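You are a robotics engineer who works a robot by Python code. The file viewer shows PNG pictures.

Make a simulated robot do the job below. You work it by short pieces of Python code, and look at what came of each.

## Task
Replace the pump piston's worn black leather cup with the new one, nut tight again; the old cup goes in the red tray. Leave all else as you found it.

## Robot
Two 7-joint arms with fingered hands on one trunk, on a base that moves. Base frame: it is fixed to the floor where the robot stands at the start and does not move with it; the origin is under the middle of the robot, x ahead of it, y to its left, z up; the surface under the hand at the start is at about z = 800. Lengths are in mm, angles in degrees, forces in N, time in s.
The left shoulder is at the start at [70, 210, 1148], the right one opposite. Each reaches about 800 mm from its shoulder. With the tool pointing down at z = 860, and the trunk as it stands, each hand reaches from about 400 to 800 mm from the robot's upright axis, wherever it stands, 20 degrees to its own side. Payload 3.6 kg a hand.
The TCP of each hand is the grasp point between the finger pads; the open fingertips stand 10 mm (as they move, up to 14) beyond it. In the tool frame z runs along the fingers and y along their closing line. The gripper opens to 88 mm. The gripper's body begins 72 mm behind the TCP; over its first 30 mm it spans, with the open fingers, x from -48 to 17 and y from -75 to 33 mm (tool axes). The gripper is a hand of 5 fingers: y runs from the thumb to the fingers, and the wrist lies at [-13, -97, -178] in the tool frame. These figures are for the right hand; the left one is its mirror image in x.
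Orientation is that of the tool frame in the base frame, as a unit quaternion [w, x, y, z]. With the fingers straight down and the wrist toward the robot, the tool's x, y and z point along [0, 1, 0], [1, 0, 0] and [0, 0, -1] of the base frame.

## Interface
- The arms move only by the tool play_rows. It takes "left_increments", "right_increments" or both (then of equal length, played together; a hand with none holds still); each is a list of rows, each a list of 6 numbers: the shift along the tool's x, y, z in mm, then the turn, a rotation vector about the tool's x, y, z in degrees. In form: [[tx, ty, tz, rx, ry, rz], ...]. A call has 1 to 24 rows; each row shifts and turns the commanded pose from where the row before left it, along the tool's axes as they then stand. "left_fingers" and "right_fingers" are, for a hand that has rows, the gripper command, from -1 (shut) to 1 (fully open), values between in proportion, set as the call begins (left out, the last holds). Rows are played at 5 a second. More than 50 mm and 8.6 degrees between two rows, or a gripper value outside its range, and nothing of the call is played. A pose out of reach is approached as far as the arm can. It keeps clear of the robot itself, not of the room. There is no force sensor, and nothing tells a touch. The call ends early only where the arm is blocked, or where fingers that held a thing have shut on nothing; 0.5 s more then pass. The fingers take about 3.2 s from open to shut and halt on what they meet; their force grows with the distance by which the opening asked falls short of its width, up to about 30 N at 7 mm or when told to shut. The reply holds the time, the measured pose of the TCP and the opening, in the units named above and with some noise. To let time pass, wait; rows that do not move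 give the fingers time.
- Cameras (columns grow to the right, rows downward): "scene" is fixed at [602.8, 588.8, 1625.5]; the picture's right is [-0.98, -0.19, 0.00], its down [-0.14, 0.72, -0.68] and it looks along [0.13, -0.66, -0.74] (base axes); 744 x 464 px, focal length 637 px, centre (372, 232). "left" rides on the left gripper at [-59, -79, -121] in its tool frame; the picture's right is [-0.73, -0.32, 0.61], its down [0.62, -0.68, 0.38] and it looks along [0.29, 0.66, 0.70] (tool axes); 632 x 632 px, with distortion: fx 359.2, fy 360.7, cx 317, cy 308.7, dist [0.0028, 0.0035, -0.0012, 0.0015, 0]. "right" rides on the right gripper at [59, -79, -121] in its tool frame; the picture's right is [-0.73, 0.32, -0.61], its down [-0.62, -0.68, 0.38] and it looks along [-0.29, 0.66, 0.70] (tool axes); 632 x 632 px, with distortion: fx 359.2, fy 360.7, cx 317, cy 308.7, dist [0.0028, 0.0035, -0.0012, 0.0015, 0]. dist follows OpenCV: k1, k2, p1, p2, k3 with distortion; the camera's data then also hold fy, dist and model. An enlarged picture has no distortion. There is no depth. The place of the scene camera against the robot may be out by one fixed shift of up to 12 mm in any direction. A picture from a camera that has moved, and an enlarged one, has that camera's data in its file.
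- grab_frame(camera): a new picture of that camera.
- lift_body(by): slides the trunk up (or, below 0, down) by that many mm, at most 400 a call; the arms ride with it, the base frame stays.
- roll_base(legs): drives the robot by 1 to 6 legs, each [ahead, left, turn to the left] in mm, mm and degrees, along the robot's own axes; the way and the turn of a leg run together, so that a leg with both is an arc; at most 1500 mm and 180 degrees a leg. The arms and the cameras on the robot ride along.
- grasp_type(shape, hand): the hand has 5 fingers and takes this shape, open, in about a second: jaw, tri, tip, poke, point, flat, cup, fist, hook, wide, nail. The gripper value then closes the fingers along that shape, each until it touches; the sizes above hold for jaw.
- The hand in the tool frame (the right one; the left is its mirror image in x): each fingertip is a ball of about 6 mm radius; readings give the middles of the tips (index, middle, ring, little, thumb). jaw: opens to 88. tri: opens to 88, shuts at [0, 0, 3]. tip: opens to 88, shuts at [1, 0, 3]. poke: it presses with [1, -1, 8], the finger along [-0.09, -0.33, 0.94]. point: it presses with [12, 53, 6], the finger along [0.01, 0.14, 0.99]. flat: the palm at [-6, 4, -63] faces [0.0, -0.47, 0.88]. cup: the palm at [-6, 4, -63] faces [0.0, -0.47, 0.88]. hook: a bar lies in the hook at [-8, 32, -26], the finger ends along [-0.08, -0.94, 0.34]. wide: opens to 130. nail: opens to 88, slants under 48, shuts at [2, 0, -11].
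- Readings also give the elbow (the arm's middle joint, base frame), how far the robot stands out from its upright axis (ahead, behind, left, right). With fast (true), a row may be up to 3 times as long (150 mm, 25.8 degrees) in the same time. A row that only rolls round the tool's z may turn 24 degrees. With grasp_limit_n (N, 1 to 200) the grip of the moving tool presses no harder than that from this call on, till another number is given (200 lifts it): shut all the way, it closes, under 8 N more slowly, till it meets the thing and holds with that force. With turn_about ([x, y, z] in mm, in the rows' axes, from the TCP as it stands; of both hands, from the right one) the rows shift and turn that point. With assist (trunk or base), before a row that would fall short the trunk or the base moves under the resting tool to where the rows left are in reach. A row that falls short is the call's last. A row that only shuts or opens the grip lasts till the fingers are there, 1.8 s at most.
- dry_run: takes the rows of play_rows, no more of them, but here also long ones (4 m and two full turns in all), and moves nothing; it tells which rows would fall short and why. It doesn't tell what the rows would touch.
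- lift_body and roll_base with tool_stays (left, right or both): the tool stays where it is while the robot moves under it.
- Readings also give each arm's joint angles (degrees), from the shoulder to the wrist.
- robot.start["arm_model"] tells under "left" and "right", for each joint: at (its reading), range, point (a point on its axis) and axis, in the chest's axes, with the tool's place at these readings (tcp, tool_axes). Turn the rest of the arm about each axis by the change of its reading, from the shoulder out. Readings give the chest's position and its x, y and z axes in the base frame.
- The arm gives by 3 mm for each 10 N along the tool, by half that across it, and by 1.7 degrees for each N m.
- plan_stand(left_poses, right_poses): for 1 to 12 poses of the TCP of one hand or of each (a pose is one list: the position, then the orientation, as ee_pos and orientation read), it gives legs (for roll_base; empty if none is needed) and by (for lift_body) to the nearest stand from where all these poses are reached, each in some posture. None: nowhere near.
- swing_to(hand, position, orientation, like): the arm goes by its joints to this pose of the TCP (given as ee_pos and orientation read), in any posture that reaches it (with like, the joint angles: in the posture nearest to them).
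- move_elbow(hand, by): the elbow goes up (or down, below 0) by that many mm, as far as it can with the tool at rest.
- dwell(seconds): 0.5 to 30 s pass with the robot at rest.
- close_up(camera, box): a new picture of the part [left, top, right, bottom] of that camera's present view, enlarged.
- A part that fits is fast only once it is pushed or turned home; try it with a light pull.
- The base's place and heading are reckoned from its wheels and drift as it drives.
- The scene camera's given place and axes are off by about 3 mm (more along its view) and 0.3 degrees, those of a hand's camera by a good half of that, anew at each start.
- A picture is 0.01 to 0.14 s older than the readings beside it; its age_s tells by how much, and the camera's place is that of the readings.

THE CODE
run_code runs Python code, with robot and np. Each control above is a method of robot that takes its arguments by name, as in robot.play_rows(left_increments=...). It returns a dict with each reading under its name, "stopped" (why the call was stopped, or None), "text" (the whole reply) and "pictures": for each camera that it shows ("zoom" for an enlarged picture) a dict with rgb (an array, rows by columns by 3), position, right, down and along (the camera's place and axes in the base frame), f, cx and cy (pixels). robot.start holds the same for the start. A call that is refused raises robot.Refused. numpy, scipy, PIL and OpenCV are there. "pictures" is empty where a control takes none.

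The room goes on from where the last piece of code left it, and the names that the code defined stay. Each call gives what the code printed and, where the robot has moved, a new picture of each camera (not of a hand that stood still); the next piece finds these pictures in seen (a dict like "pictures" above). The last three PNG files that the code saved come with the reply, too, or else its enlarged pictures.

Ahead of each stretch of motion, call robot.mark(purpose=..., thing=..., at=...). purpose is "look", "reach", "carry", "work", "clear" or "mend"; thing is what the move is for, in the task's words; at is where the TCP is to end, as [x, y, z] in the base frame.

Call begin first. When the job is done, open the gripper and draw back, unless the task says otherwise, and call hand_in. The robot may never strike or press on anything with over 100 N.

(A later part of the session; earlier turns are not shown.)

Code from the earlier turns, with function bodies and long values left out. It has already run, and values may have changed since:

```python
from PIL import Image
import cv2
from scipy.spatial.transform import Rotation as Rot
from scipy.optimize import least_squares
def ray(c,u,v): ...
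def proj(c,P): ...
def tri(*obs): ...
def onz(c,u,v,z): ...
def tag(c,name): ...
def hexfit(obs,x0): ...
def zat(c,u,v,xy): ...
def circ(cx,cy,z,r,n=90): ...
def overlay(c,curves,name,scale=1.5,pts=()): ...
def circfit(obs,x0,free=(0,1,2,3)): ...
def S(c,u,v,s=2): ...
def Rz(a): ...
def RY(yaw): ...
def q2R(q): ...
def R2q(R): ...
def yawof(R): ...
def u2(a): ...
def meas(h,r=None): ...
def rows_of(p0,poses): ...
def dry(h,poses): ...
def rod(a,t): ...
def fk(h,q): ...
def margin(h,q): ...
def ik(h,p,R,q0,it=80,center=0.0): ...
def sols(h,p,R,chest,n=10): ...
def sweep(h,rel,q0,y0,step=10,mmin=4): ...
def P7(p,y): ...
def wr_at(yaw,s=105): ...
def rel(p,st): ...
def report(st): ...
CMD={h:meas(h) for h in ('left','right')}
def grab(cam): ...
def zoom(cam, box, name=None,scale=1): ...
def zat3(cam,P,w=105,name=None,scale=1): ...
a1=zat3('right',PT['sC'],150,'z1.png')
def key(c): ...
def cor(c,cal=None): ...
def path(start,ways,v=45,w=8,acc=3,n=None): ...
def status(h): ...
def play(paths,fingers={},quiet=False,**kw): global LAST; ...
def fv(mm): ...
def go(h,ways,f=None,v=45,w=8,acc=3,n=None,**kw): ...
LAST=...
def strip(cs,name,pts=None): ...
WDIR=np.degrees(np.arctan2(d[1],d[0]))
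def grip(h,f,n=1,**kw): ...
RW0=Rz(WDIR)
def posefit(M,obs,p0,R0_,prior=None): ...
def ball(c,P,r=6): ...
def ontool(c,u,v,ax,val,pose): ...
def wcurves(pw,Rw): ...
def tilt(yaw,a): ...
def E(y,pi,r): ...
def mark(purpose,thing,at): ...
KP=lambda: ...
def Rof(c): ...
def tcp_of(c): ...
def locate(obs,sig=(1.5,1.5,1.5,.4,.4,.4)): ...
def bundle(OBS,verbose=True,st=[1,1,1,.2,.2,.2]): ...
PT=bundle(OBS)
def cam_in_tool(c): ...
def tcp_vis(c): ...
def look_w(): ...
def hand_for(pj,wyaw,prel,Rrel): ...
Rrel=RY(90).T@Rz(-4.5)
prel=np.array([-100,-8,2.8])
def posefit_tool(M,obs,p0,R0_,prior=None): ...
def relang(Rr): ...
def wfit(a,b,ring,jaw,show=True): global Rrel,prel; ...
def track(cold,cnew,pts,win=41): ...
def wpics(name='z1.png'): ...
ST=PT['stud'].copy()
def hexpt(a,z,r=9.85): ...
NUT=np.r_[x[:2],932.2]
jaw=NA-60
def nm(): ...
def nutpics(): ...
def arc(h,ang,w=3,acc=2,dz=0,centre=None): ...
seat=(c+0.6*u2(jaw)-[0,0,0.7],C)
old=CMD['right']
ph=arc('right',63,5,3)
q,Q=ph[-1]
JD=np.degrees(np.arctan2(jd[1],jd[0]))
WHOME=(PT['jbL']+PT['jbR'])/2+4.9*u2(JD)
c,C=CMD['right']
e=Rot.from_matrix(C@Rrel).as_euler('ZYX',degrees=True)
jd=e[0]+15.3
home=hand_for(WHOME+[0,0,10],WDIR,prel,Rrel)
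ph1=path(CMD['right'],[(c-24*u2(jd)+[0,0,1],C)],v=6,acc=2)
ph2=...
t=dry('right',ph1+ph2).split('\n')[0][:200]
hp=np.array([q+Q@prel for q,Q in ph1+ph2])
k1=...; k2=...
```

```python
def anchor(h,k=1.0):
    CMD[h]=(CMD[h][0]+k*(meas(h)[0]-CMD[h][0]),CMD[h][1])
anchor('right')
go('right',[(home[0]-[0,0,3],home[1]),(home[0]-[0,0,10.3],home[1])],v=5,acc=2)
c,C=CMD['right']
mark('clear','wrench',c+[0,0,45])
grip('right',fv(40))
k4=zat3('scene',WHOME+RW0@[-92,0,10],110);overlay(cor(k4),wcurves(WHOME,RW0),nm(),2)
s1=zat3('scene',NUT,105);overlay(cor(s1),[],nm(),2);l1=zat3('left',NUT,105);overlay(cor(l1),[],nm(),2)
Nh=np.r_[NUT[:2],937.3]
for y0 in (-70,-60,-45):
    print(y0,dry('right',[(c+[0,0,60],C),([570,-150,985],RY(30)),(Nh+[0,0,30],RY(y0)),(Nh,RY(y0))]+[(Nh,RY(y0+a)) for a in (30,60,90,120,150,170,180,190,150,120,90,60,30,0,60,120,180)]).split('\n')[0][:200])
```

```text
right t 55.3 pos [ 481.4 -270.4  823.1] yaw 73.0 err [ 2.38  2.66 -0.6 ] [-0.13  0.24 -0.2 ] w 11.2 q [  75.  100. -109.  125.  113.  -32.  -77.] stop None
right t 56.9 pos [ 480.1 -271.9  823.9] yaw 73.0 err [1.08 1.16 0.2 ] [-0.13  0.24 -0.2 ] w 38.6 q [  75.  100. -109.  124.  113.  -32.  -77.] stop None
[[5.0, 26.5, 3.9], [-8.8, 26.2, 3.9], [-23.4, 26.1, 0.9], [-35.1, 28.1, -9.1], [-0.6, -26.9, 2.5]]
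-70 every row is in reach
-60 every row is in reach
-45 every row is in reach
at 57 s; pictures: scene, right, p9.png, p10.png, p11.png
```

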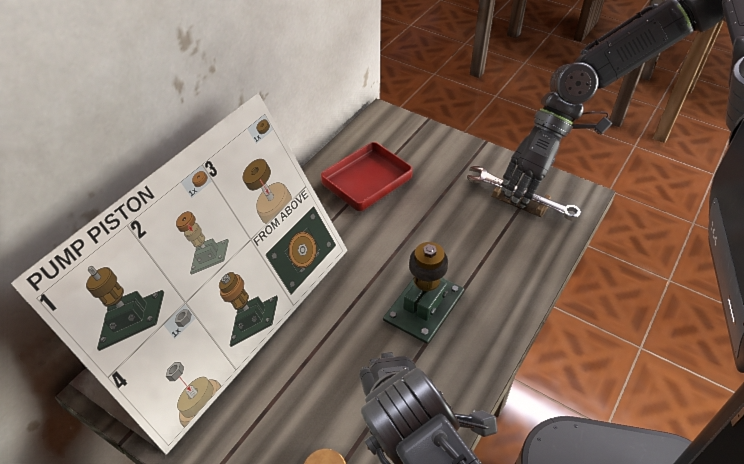

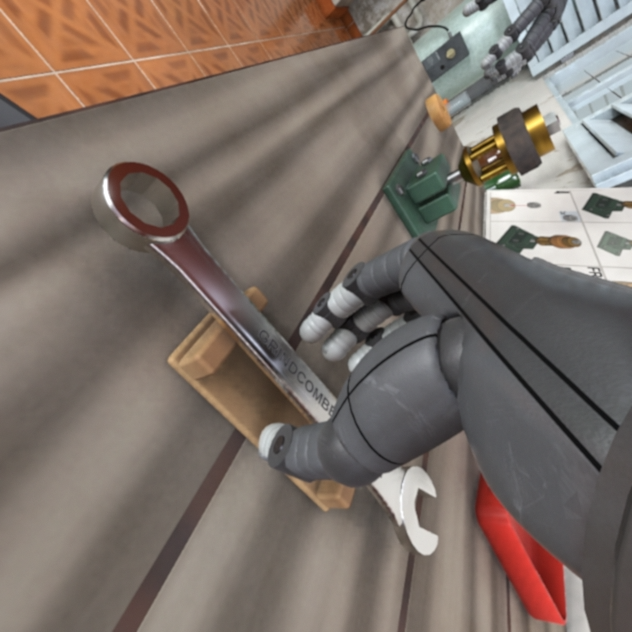

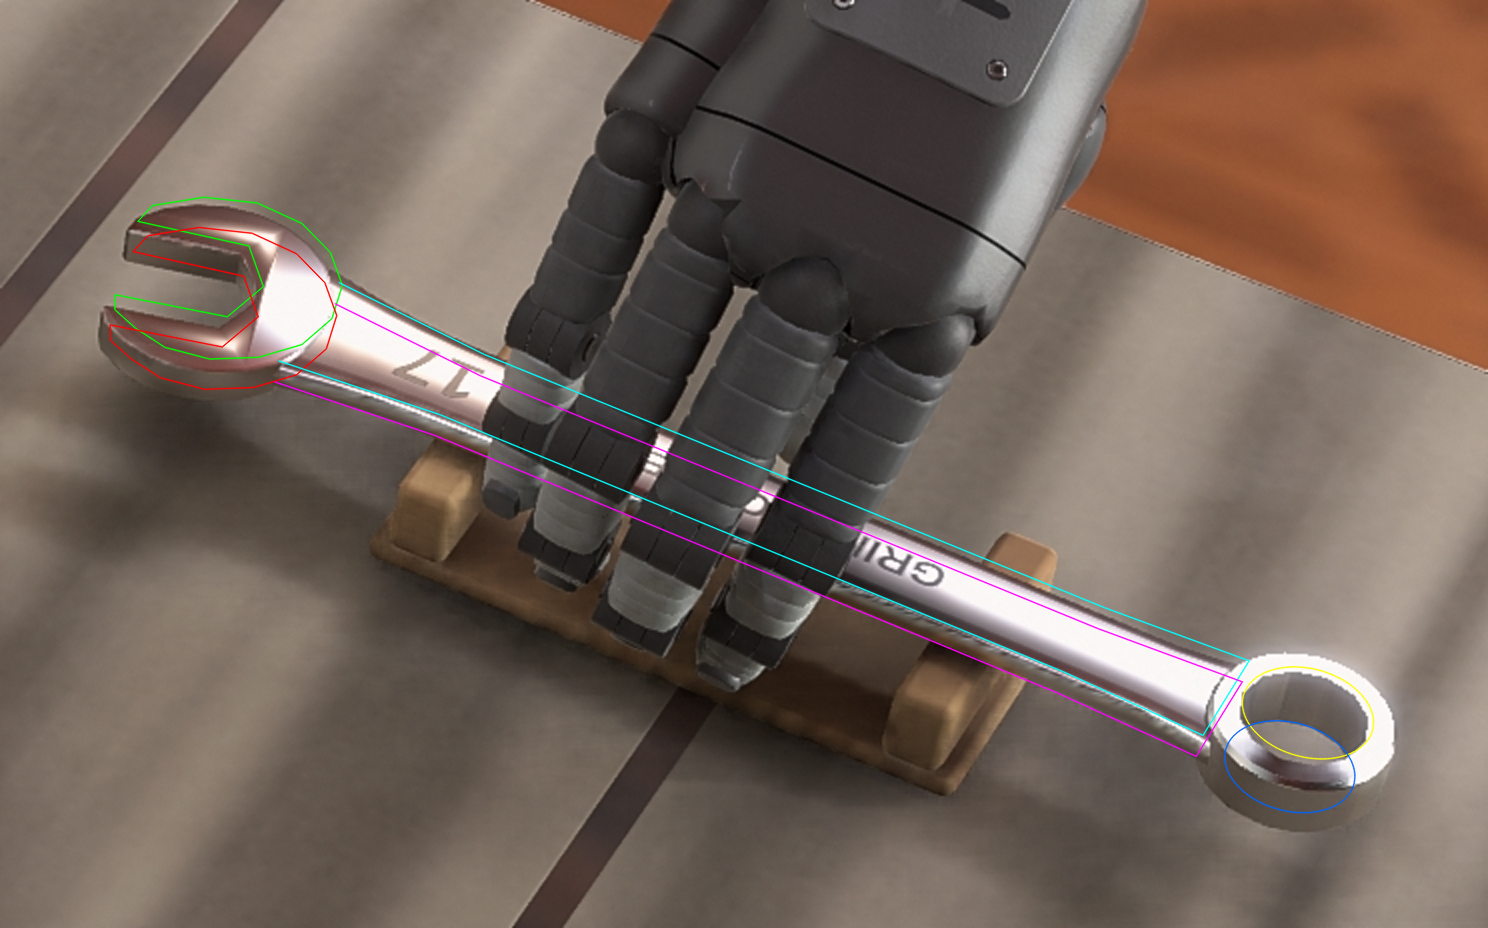

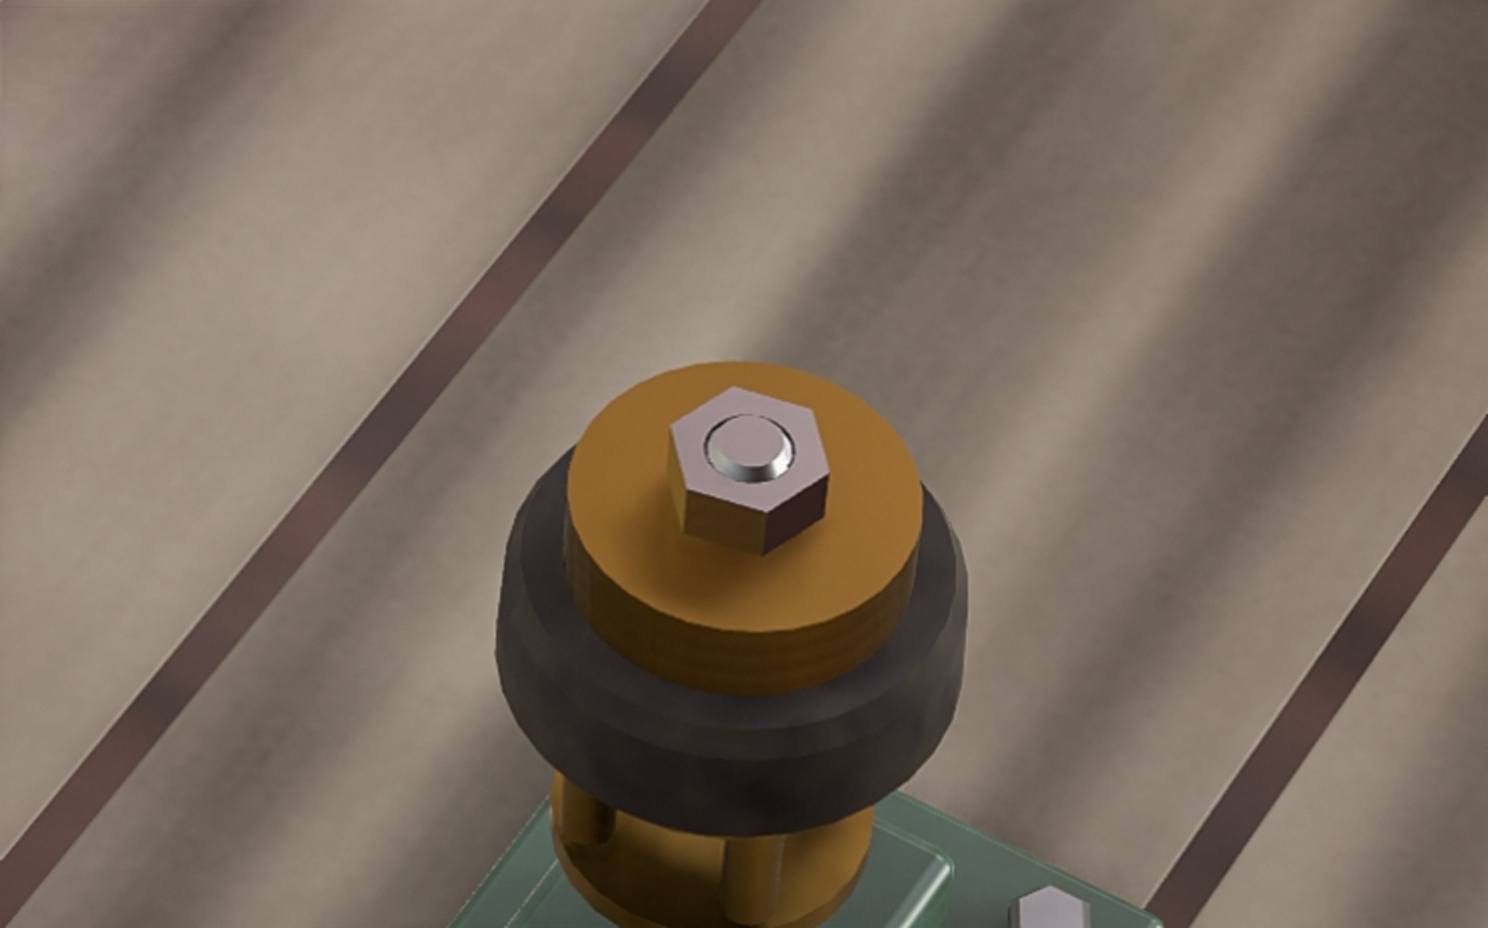

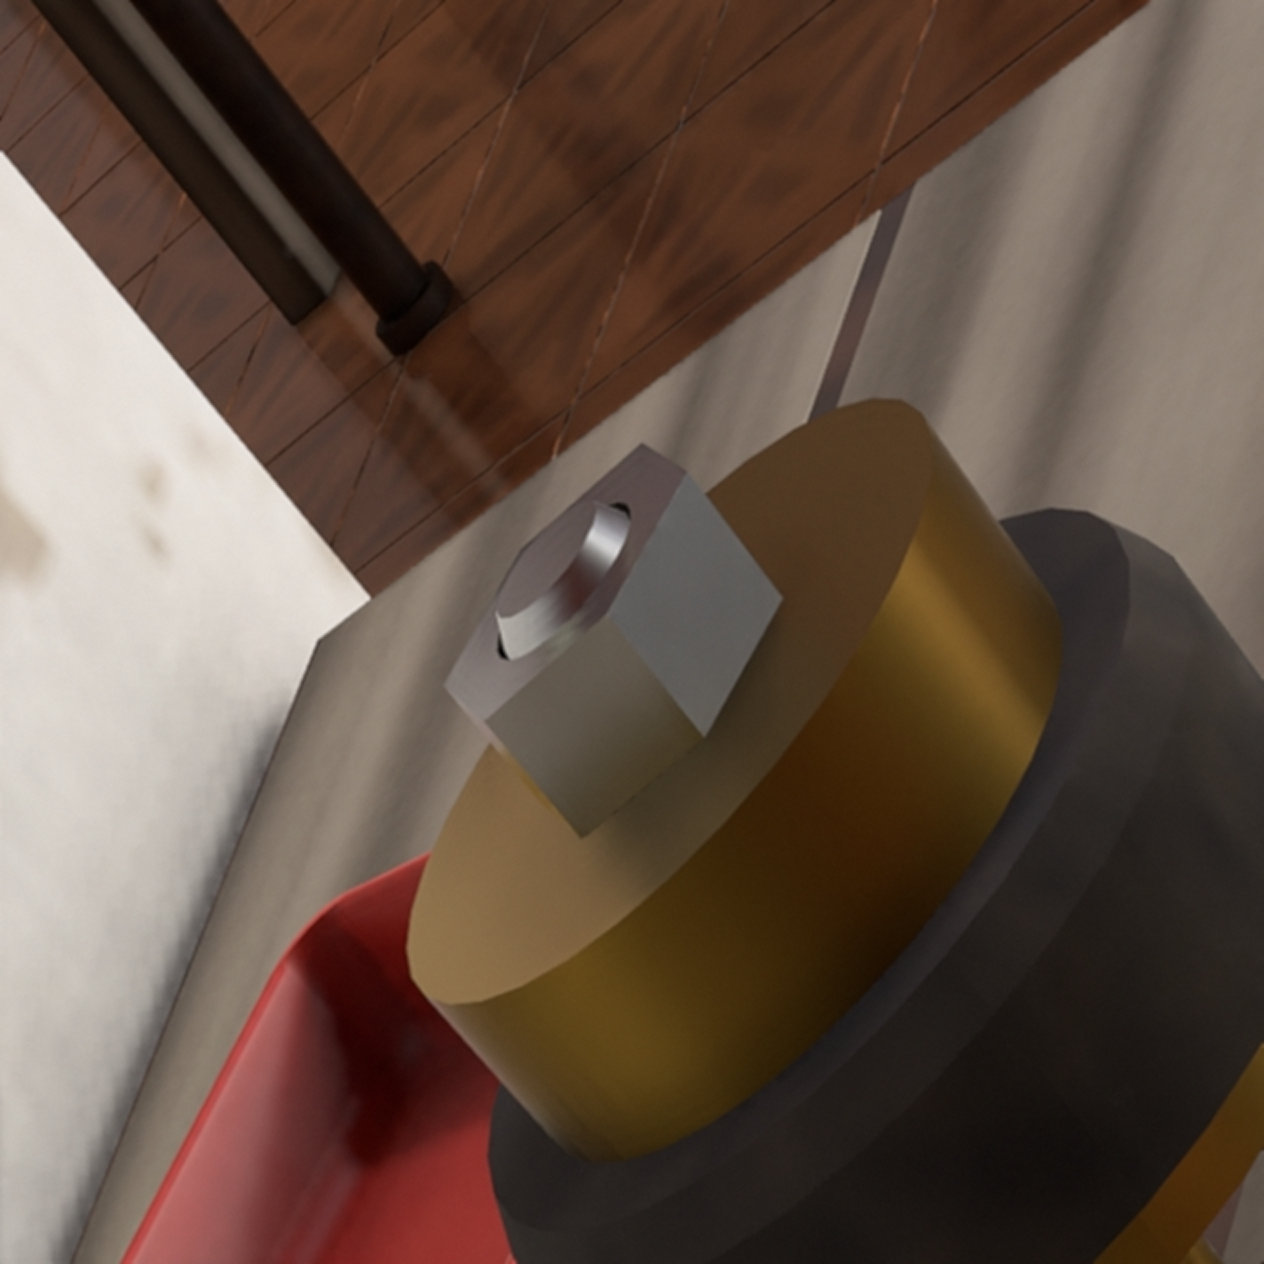

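```python
def nutfit(c,pts,s=1):
    cc=cor(c);q=[S(c,*p,s)[1:] for p in pts]
    def res(x):
        H=np.array([np.r_[NUT[:2],x[0]]+9.9*u2(x[1]+60*k) for k in range(6)]);u=proj(cc,H)
        return np.concatenate([(u-p)[np.argmin(((u-p)**2).sum(1))] for p in q])
    b=min((least_squares(res,[z,a]) for a in (0,20,40) for z in (937,943)),key=lambda s:s.cost);return b.x[0],b.x[1]%60,np.abs(b.fun).max()
nz,na,e=nutfit(s1,[(735,385),(813,408),(830,473),(766,512),(687,487),(671,425)],2);print(nz,na,e)
y0=na-90
c,C=CMD['right'];anchor('right',.5)
mark('reach','nut',Nh)
go('right',[(c+[0,0,130],C),([590,-90,985],RY(0)),(Nh+[0,0,22],RY(y0))],v=40,w=8,acc=3)
LAST=robot.grasp_type(shape='tri',hand='right');status('right');print(LAST['right_fingertips'])
```

```text
936.1341104095847 48.69072562510875 1.4476977059105138
right t 59.1 pos [ 542.5 -173.1  972.7] yaw 33.67 err [ -82.91 -163.16   13.4 ] [-4.71 -0.64 74.91] w 38.7 q [ 82.  86. -82. 144.  69. -58.  29.] stop None
right t 60.0 pos [ 542.8 -173.   972.3] yaw 33.77 err [ -82.61 -163.06   13.  ] [-4.71 -0.64 75.01] w 80.8 q [ 82.  86. -82. 144.  69. -58.  29.] stop None
[[6.9, 48.5, 2.0], [-6.7, 49.1, 3.9], [-21.3, -6.5, -42.1], [-31.5, -9.1, -46.3], [-0.6, -48.8, 1.4]]
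at 60 s; pictures: scene, right
```

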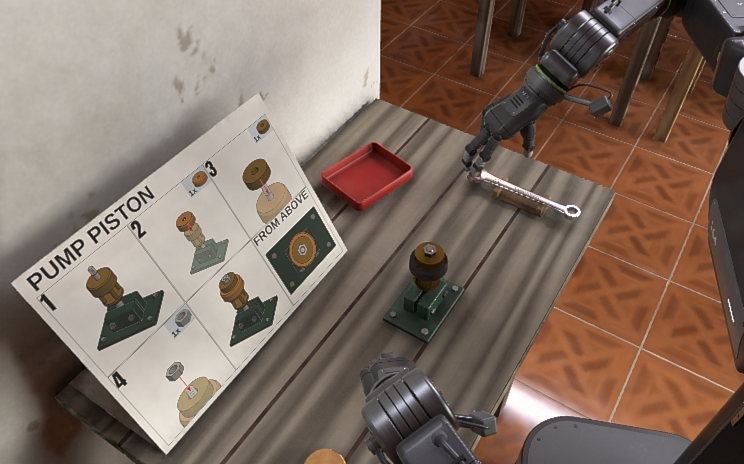

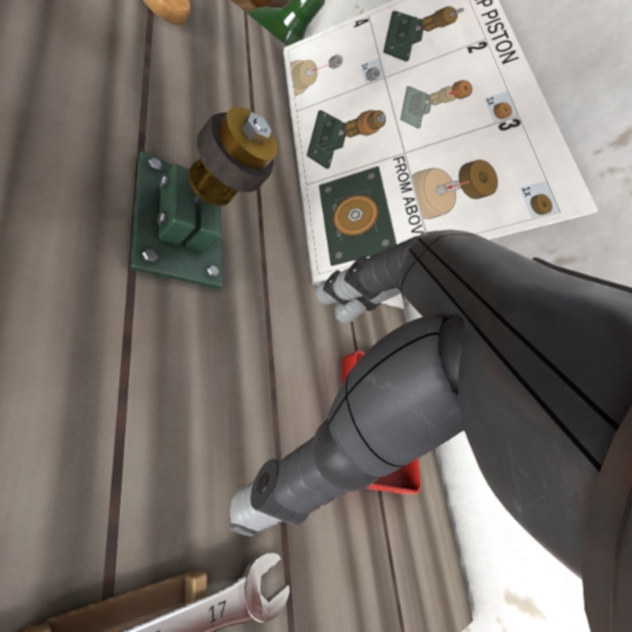

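```python
r=robot.dry_run(right_increments=[[0,0,0,0,0,0]]);pm,Rm=meas('right')
print(np.array(r['right fingertips at the last pose, as now bent (base frame)'])-(np.array(LAST['right_fingertips'])@Rm.T+pm))
CMD['right']=(pm,Rm)
def play(paths,fingers={},quiet=False,**kw):
    global LAST
    n=max(len(p) for p in paths.values())
    paths={h:p+[p[-1]]*(n-len(p)) for h,p in paths.items()}
    for i in range(0,n,24):
        a={}
        for h,p in paths.items(): a[h+'_increments']=rows_of(CMD[h],p[i:i+24])
        if max(np.abs(v).max() for v in a.values())>1e-6:
            t=robot.dry_run(**a)['text']
            if not t.startswith('every'): raise RuntimeError('not moved: '+t)
        else: a={k:[[0,0,0,0,0,0]]*len(v) for k,v in a.items()}
        for h in paths:
            if h in fingers and i==0:a[h+'_fingers']=float(fingers[h])
        LAST=robot.play_rows(**a,**kw)
        for h,p in paths.items(): CMD[h]=p[i:i+24][-1]
        for h in paths:
            p,R=meas(h)
            if LAST['stopped'] or np.linalg.norm(p-CMD[h][0])>8 or np.degrees(Rot.from_matrix(R@CMD[h][1].T).magnitude())>2.5:
                status(h);CMD[h]=(p,R);raise RuntimeError(LAST['text'])
    if not quiet:
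        for h in paths: status(h)
    return LAST
mark('reach','nut',Nh)
go('right',[([615,-90,975],RY(0)),(Nh+[0,0,20],RY(y0))],f=fv(30),v=40,w=8,acc=2)
print(LAST['right_fingertips'])
def tippics(h='right',other='left',P=None,w=120):
    P=NUT if P is None else P
    p,R=meas(h);tips=np.array(LAST[h+'_fingertips'])[[0,1,4]]@R.T+p
    cs=[zat3(h,P+[0,0,4],w+20),zat3(other,P+[0,0,4],w),zat3('scene',P+[0,0,4],105)];ims=[]
    for c in cs:
        im=c['rgb'].copy()
        q=proj(cor(c),ST)[0]
        if np.abs(q).max()<2000: cv2.drawMarker(im,(int(round(q[0])),int(round(q[1]))),(0,255,0),cv2.MARKER_CROSS,7,1)
        ims.append(np.pad(im,((0,632-im.shape[0]),(0,0),(0,0)))[:,:632])
    Image.fromarray(np.hstack(ims)).save(nm());return cs
m1,m2,m3=tippics()
```

```text
[[ 1.6   1.43 -3.54]
 [ 1.47  1.48 -2.68]
 [ 0.13  1.   -0.78]
 [ 1.87  2.68  1.3 ]
 [-0.65  0.7  -3.19]]
right t 63.2 pos [626.7  -6.9 954. ] yaw -41.48 err [ 1.29  3.04 -3.3 ] [ 0.05 -0.1  -0.17] w 27.9 q [ 121.   12. -125.  114.   82.  -81.  139.] stop None
[[6.9, 20.7, 4.4], [-7.8, 21.1, 4.2], [-20.7, -5.8, -46.3], [-31.6, -7.5, -52.5], [-0.5, -21.0, 3.0]]
at 63 s; pictures: scene, right, p12.png
```

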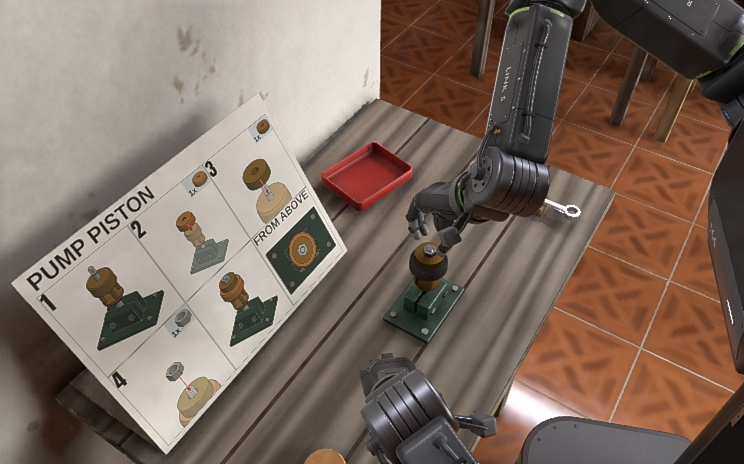

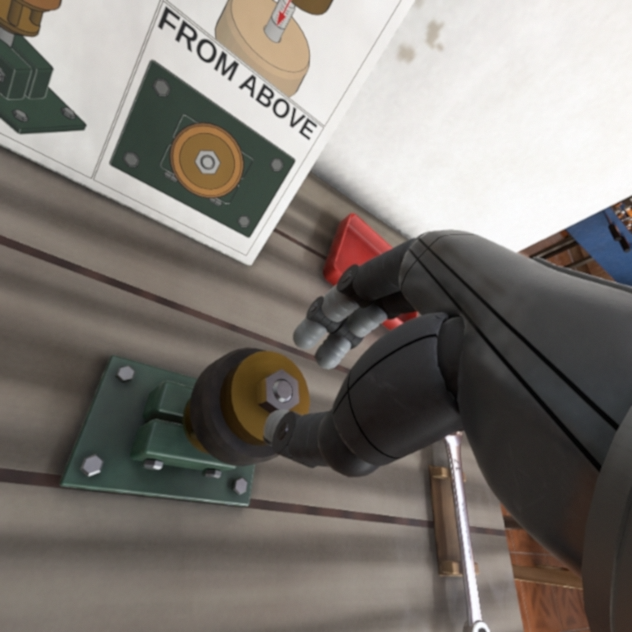

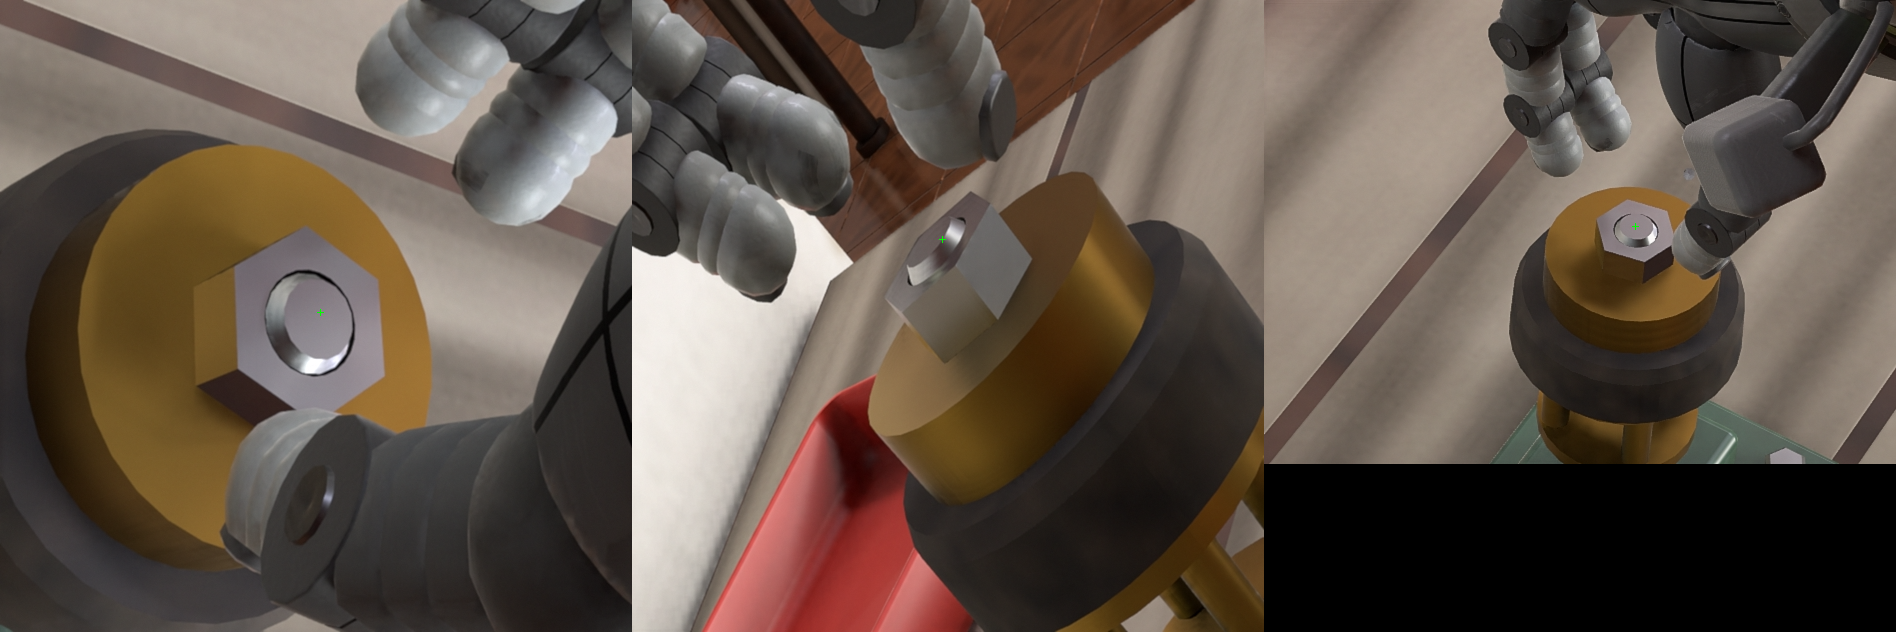

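```python
SPL=np.array([PT[k] for k in ('sC','sTL','sTR','sBR','sBL')]);sn=np.linalg.svd(SPL-SPL.mean(0))[2]
REF=cor(a1)
def gray(c): return cv2.cvtColor(c['rgb'],cv2.COLOR_RGB2GRAY).astype(np.float32)
def findsign(c,P,half=22):
    cc=cor(c);Q=np.array([P+half*(a*sn[0]+b*sn[1]) for a,b in ((-1,-1),(1,-1),(1,1),(-1,1))])
    H=cv2.getPerspectiveTransform(proj(REF,Q).astype(np.float32),proj(cc,Q).astype(np.float32))
    Wp=cv2.warpPerspective(gray(REF),H,c['rgb'].shape[1::-1]);q=proj(cc,P)[0];u,v=np.round(q).astype(int);r=45
    if min(u,v)<r or u>Wp.shape[1]-r-1 or v>Wp.shape[0]-r-1: return None
    m=cv2.matchTemplate(gray(c),Wp[v-r:v+r+1,u-r:u+r+1],cv2.TM_CCOEFF_NORMED);_,mx,_,(a,b)=cv2.minMaxLoc(m)
    if mx<.8: return None
    return q+[a+r-u,b+r-v]
def signobs(h):
    out=[];g=cor(grab(h))
    for k in ('sC','sTL','sBR','sBL','sTR'):
        q=proj(g,PT[k])[0]
        if (PT[k]-g['position'])@g['along']>0 and 15<q.min() and q.max()<617:
            c=zat3(h,PT[k],130);q=findsign(c,PT[k])
            if q is not None: out.append((k,c,*q))
    return out
so=signobs('right');print(len(so))
n1=zat3('right',PT['bNL']);n2=zat3('right',PT['bFL']);n3=zat3('right',PT['bNR']);strip([n1,n2,n3],nm(),KP())
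ob=so+[('stud',m1,319,318)]+[(hexpt(na+a,nz,9.9),m1,*q) for a,q in ((-60,(306,226)),(-120,(379,279)),(-180,(385,375)),(60,(238,368)),(0,(233,266)))]
locate(ob,sig=(1,1,1,.2,.2,.2));pt,Rt=tcp_vis(m1);print(pt,meas('right')[0],np.degrees(Rot.from_matrix(Rt@CMD['right'][1].T).as_rotvec()))
locate([('stud',m2,928-632,244)]+signobs('left'),sig=(1,1,1,.2,.2,.2))
tips=np.array(LAST['right_fingertips'])[[0,1,4]]
for c in (m2,m3):
    cc=cor(c);overlay(cc,[ball(cc,pt+Rt@t) for t in tips],nm(),1.5)
```

```text
5
station [ 0.77 -0.69 -0.45 -0.09  0.2   0.03] res [ 0.36  0.56 -1.22 -0.17  0.52  0.23  0.36  0.32 -0.1  -0.31 -1.39  0.74  1.03 -0.76 -0.61  0.9  -0.82  0.82 -0.39 -1.2   2.33 -0.88]
[626.51  -9.66 953.97] [626.7  -6.9 954. ] [-0.17 -0.05  0.07]
station [-1.2  -0.06 -0.59  0.04 -0.01 -0.15] res [ 0.45 -0.12  0.39  0.72 -0.58 -0.6   0.05 -0.09]
at 63 s; pictures: p13.png, p14.png, p15.png
```

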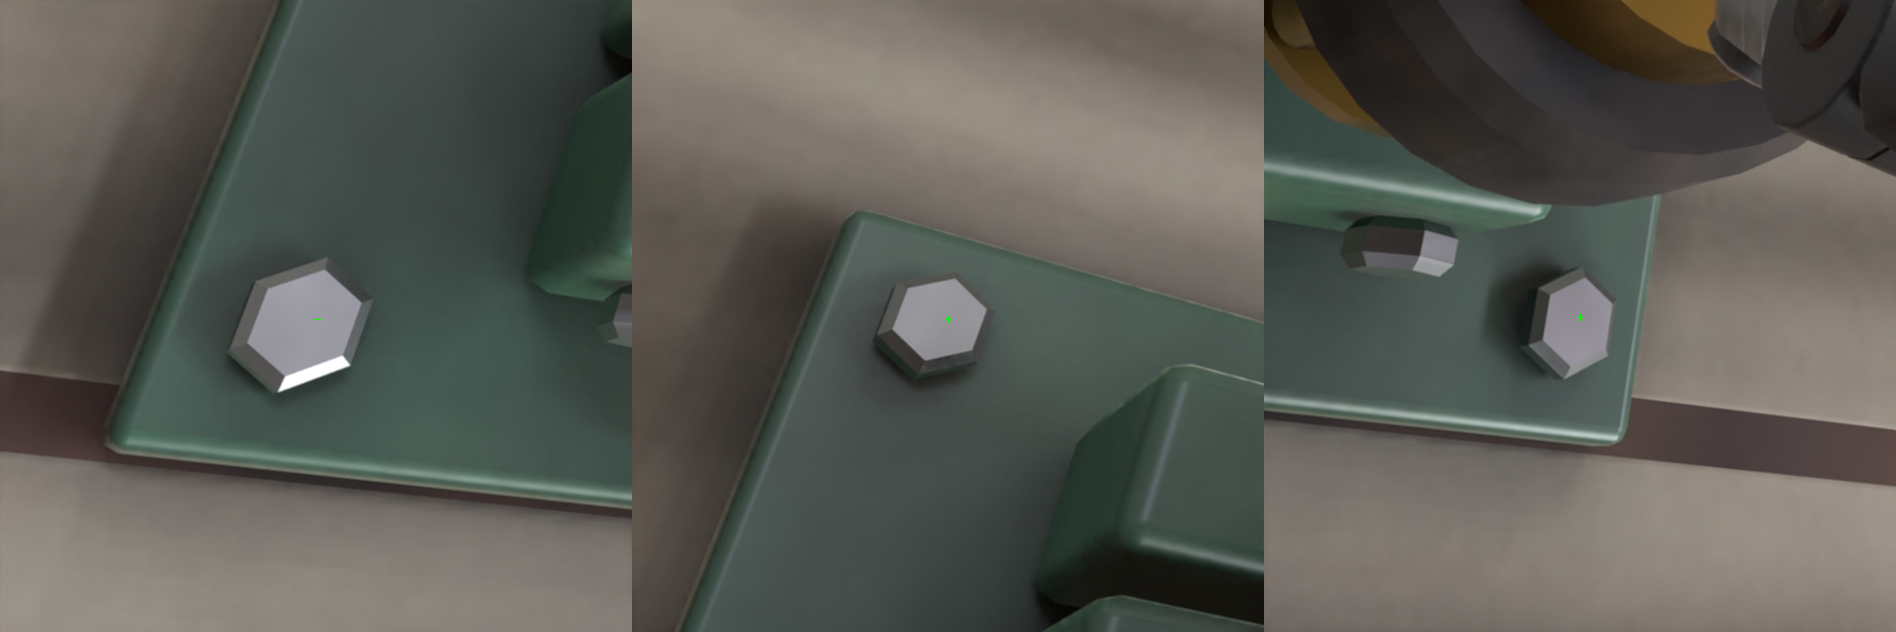

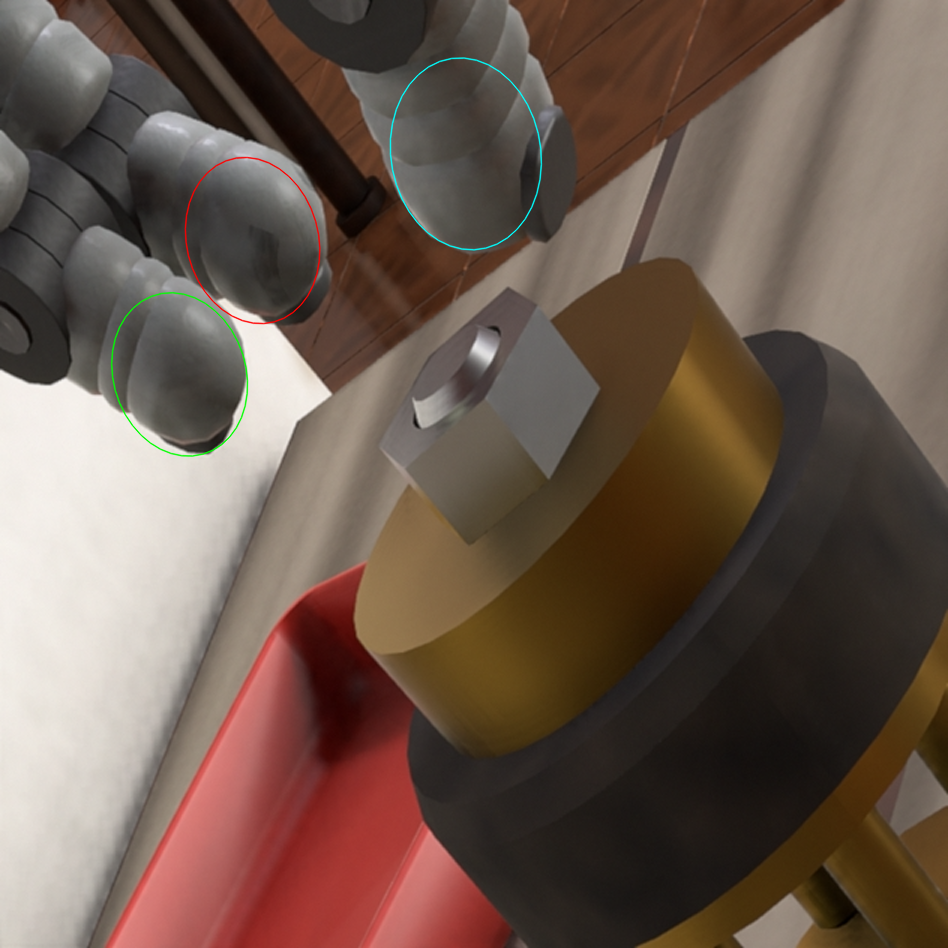

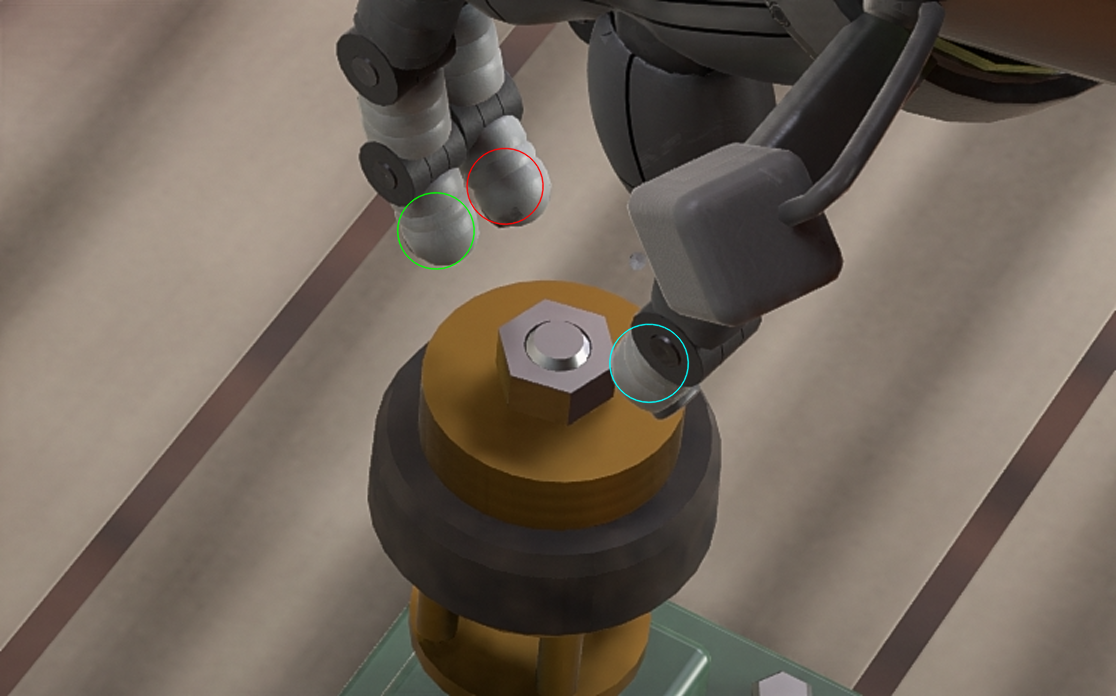

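```python
CMD['right']=(pt.copy(),CMD['right'][1])
Nh=np.r_[NUT[:2],937.6]
mark('reach','nut',Nh)
go('right',[(Nh+[0,0,6],RY(y0)),(Nh,RY(y0))],v=6,acc=2)
mark('work','nut',Nh)
grip('right',-1,grasp_limit_n=8)
m1,m2,m3=tippics()
if LAST['right_width']>9:
    ph=arc('right',180,18,3)
    play({'right':ph});print(LAST['right_fingertips'])
    m4,m5,m6=tippics()
```

```text
right t 64.9 pos [625.3  -9.1 938. ] yaw -41.48 err [-0.11  0.84  0.4 ] [ 0.    0.   -0.17] w 28.5 q [ 122.   10. -129.  115.   82.  -77.  141.] stop None
right t 66.8 pos [624.9 -10.5 938.4] yaw -41.48 err [-0.51 -0.56  0.8 ] [ 0.    0.   -0.17] w 16.2 q [ 122.   10. -129.  115.   82.  -77.  141.] stop None
[[7.3, 14.9, 2.7], [-6.1, 9.7, 3.1], [-20.7, -6.5, -52.4], [-30.0, -6.3, -57.3], [0.2, -14.0, 2.1]]
right t 69.9 pos [626.6  -7.5 936.2] yaw 138.67 err [ 1.19  2.44 -1.4 ] [ 0.39 -0.58 -0.02] w 13.8 q [  97.   29. -106.   84.  135.  -77.  -94.] stop None
[[7.6, 12.4, 1.7], [-7.1, 8.7, 2.5], [-21.4, -4.3, -55.5], [-30.5, -3.8, -58.9], [-1.1, -11.6, 1.9]]
at 70 s; pictures: scene, right, p16.png, p17.png
```

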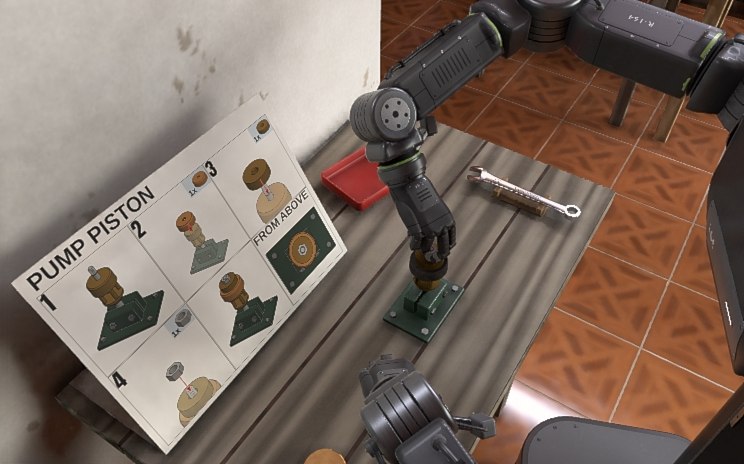

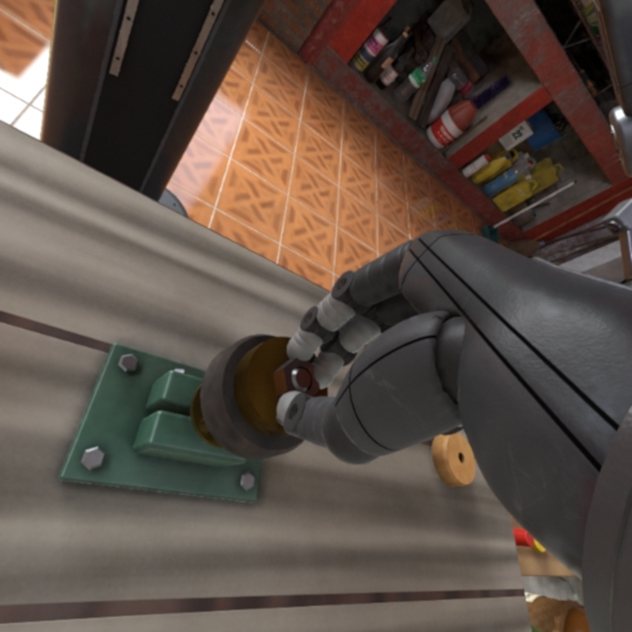

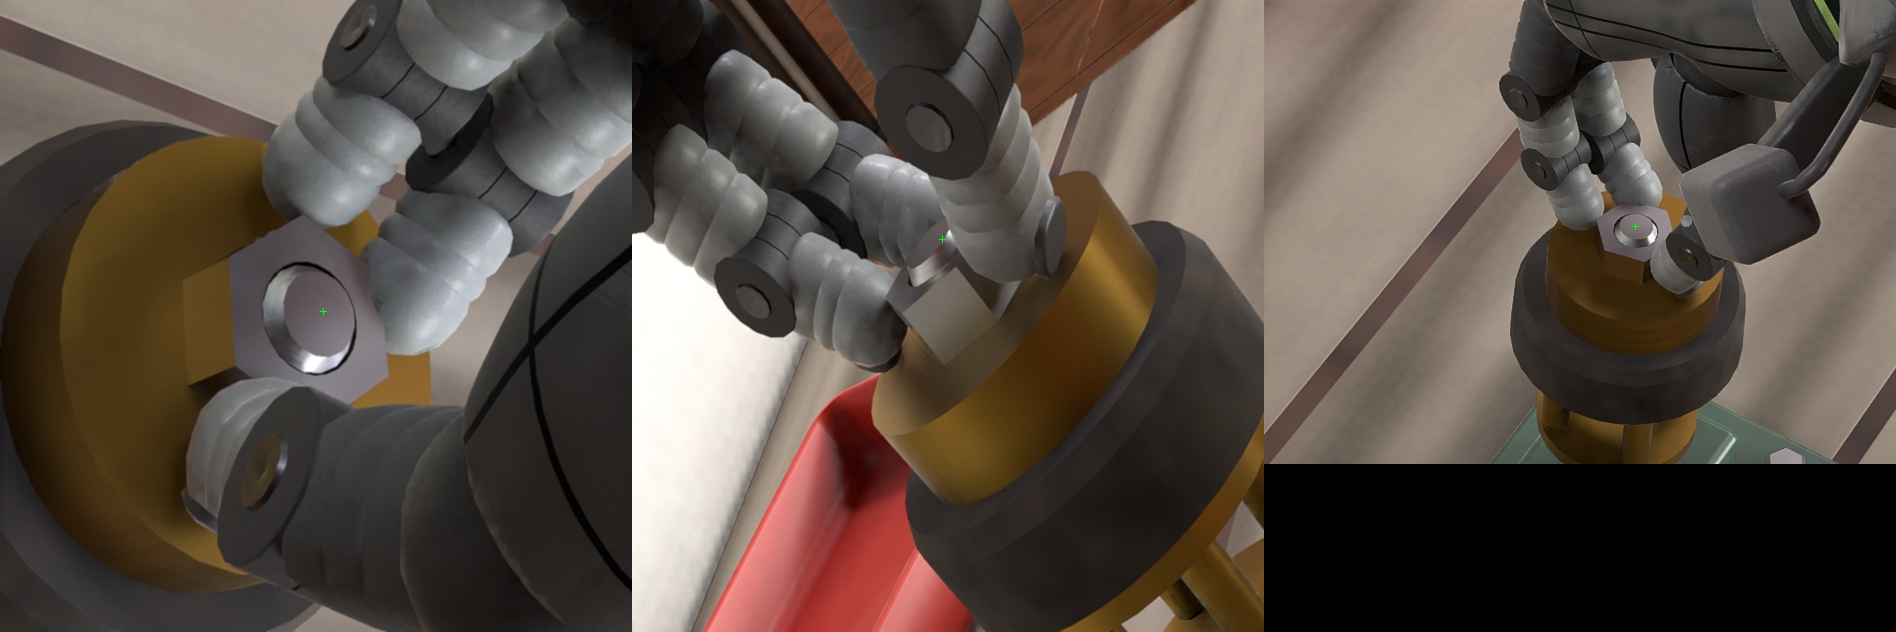

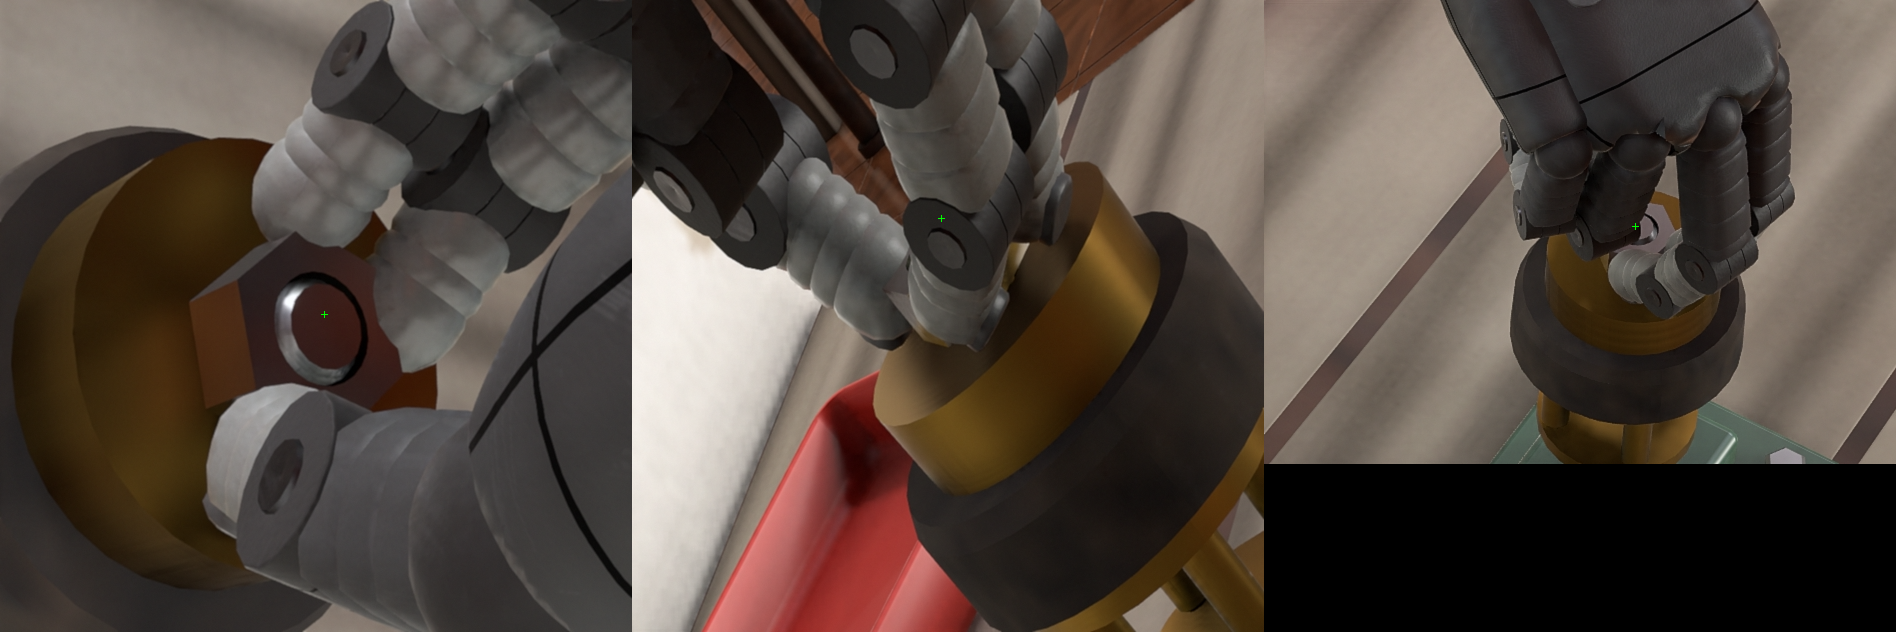

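```python
grip('right',fv(30),quiet=True)
play({'right':arc('right',-180,23,2)})
m1,m2,m3=tippics();overlay(cor(m3),[],nm(),2)
```

```text
[[6.9, 20.9, 2.6], [-6.6, 21.3, 4.0], [-20.9, -5.1, -46.9], [-31.2, -6.9, -52.3], [-0.2, -22.4, 2.5]]
right t 74.5 pos [625.1  -9.3 937.5] yaw -41.48 err [-0.31  0.64 -0.1 ] [ 0.    0.   -0.17] w 27.7 q [ 122.   10. -129.  115.   82.  -77.  142.] stop None
at 74 s; pictures: scene, right, p18.png, p19.png
```

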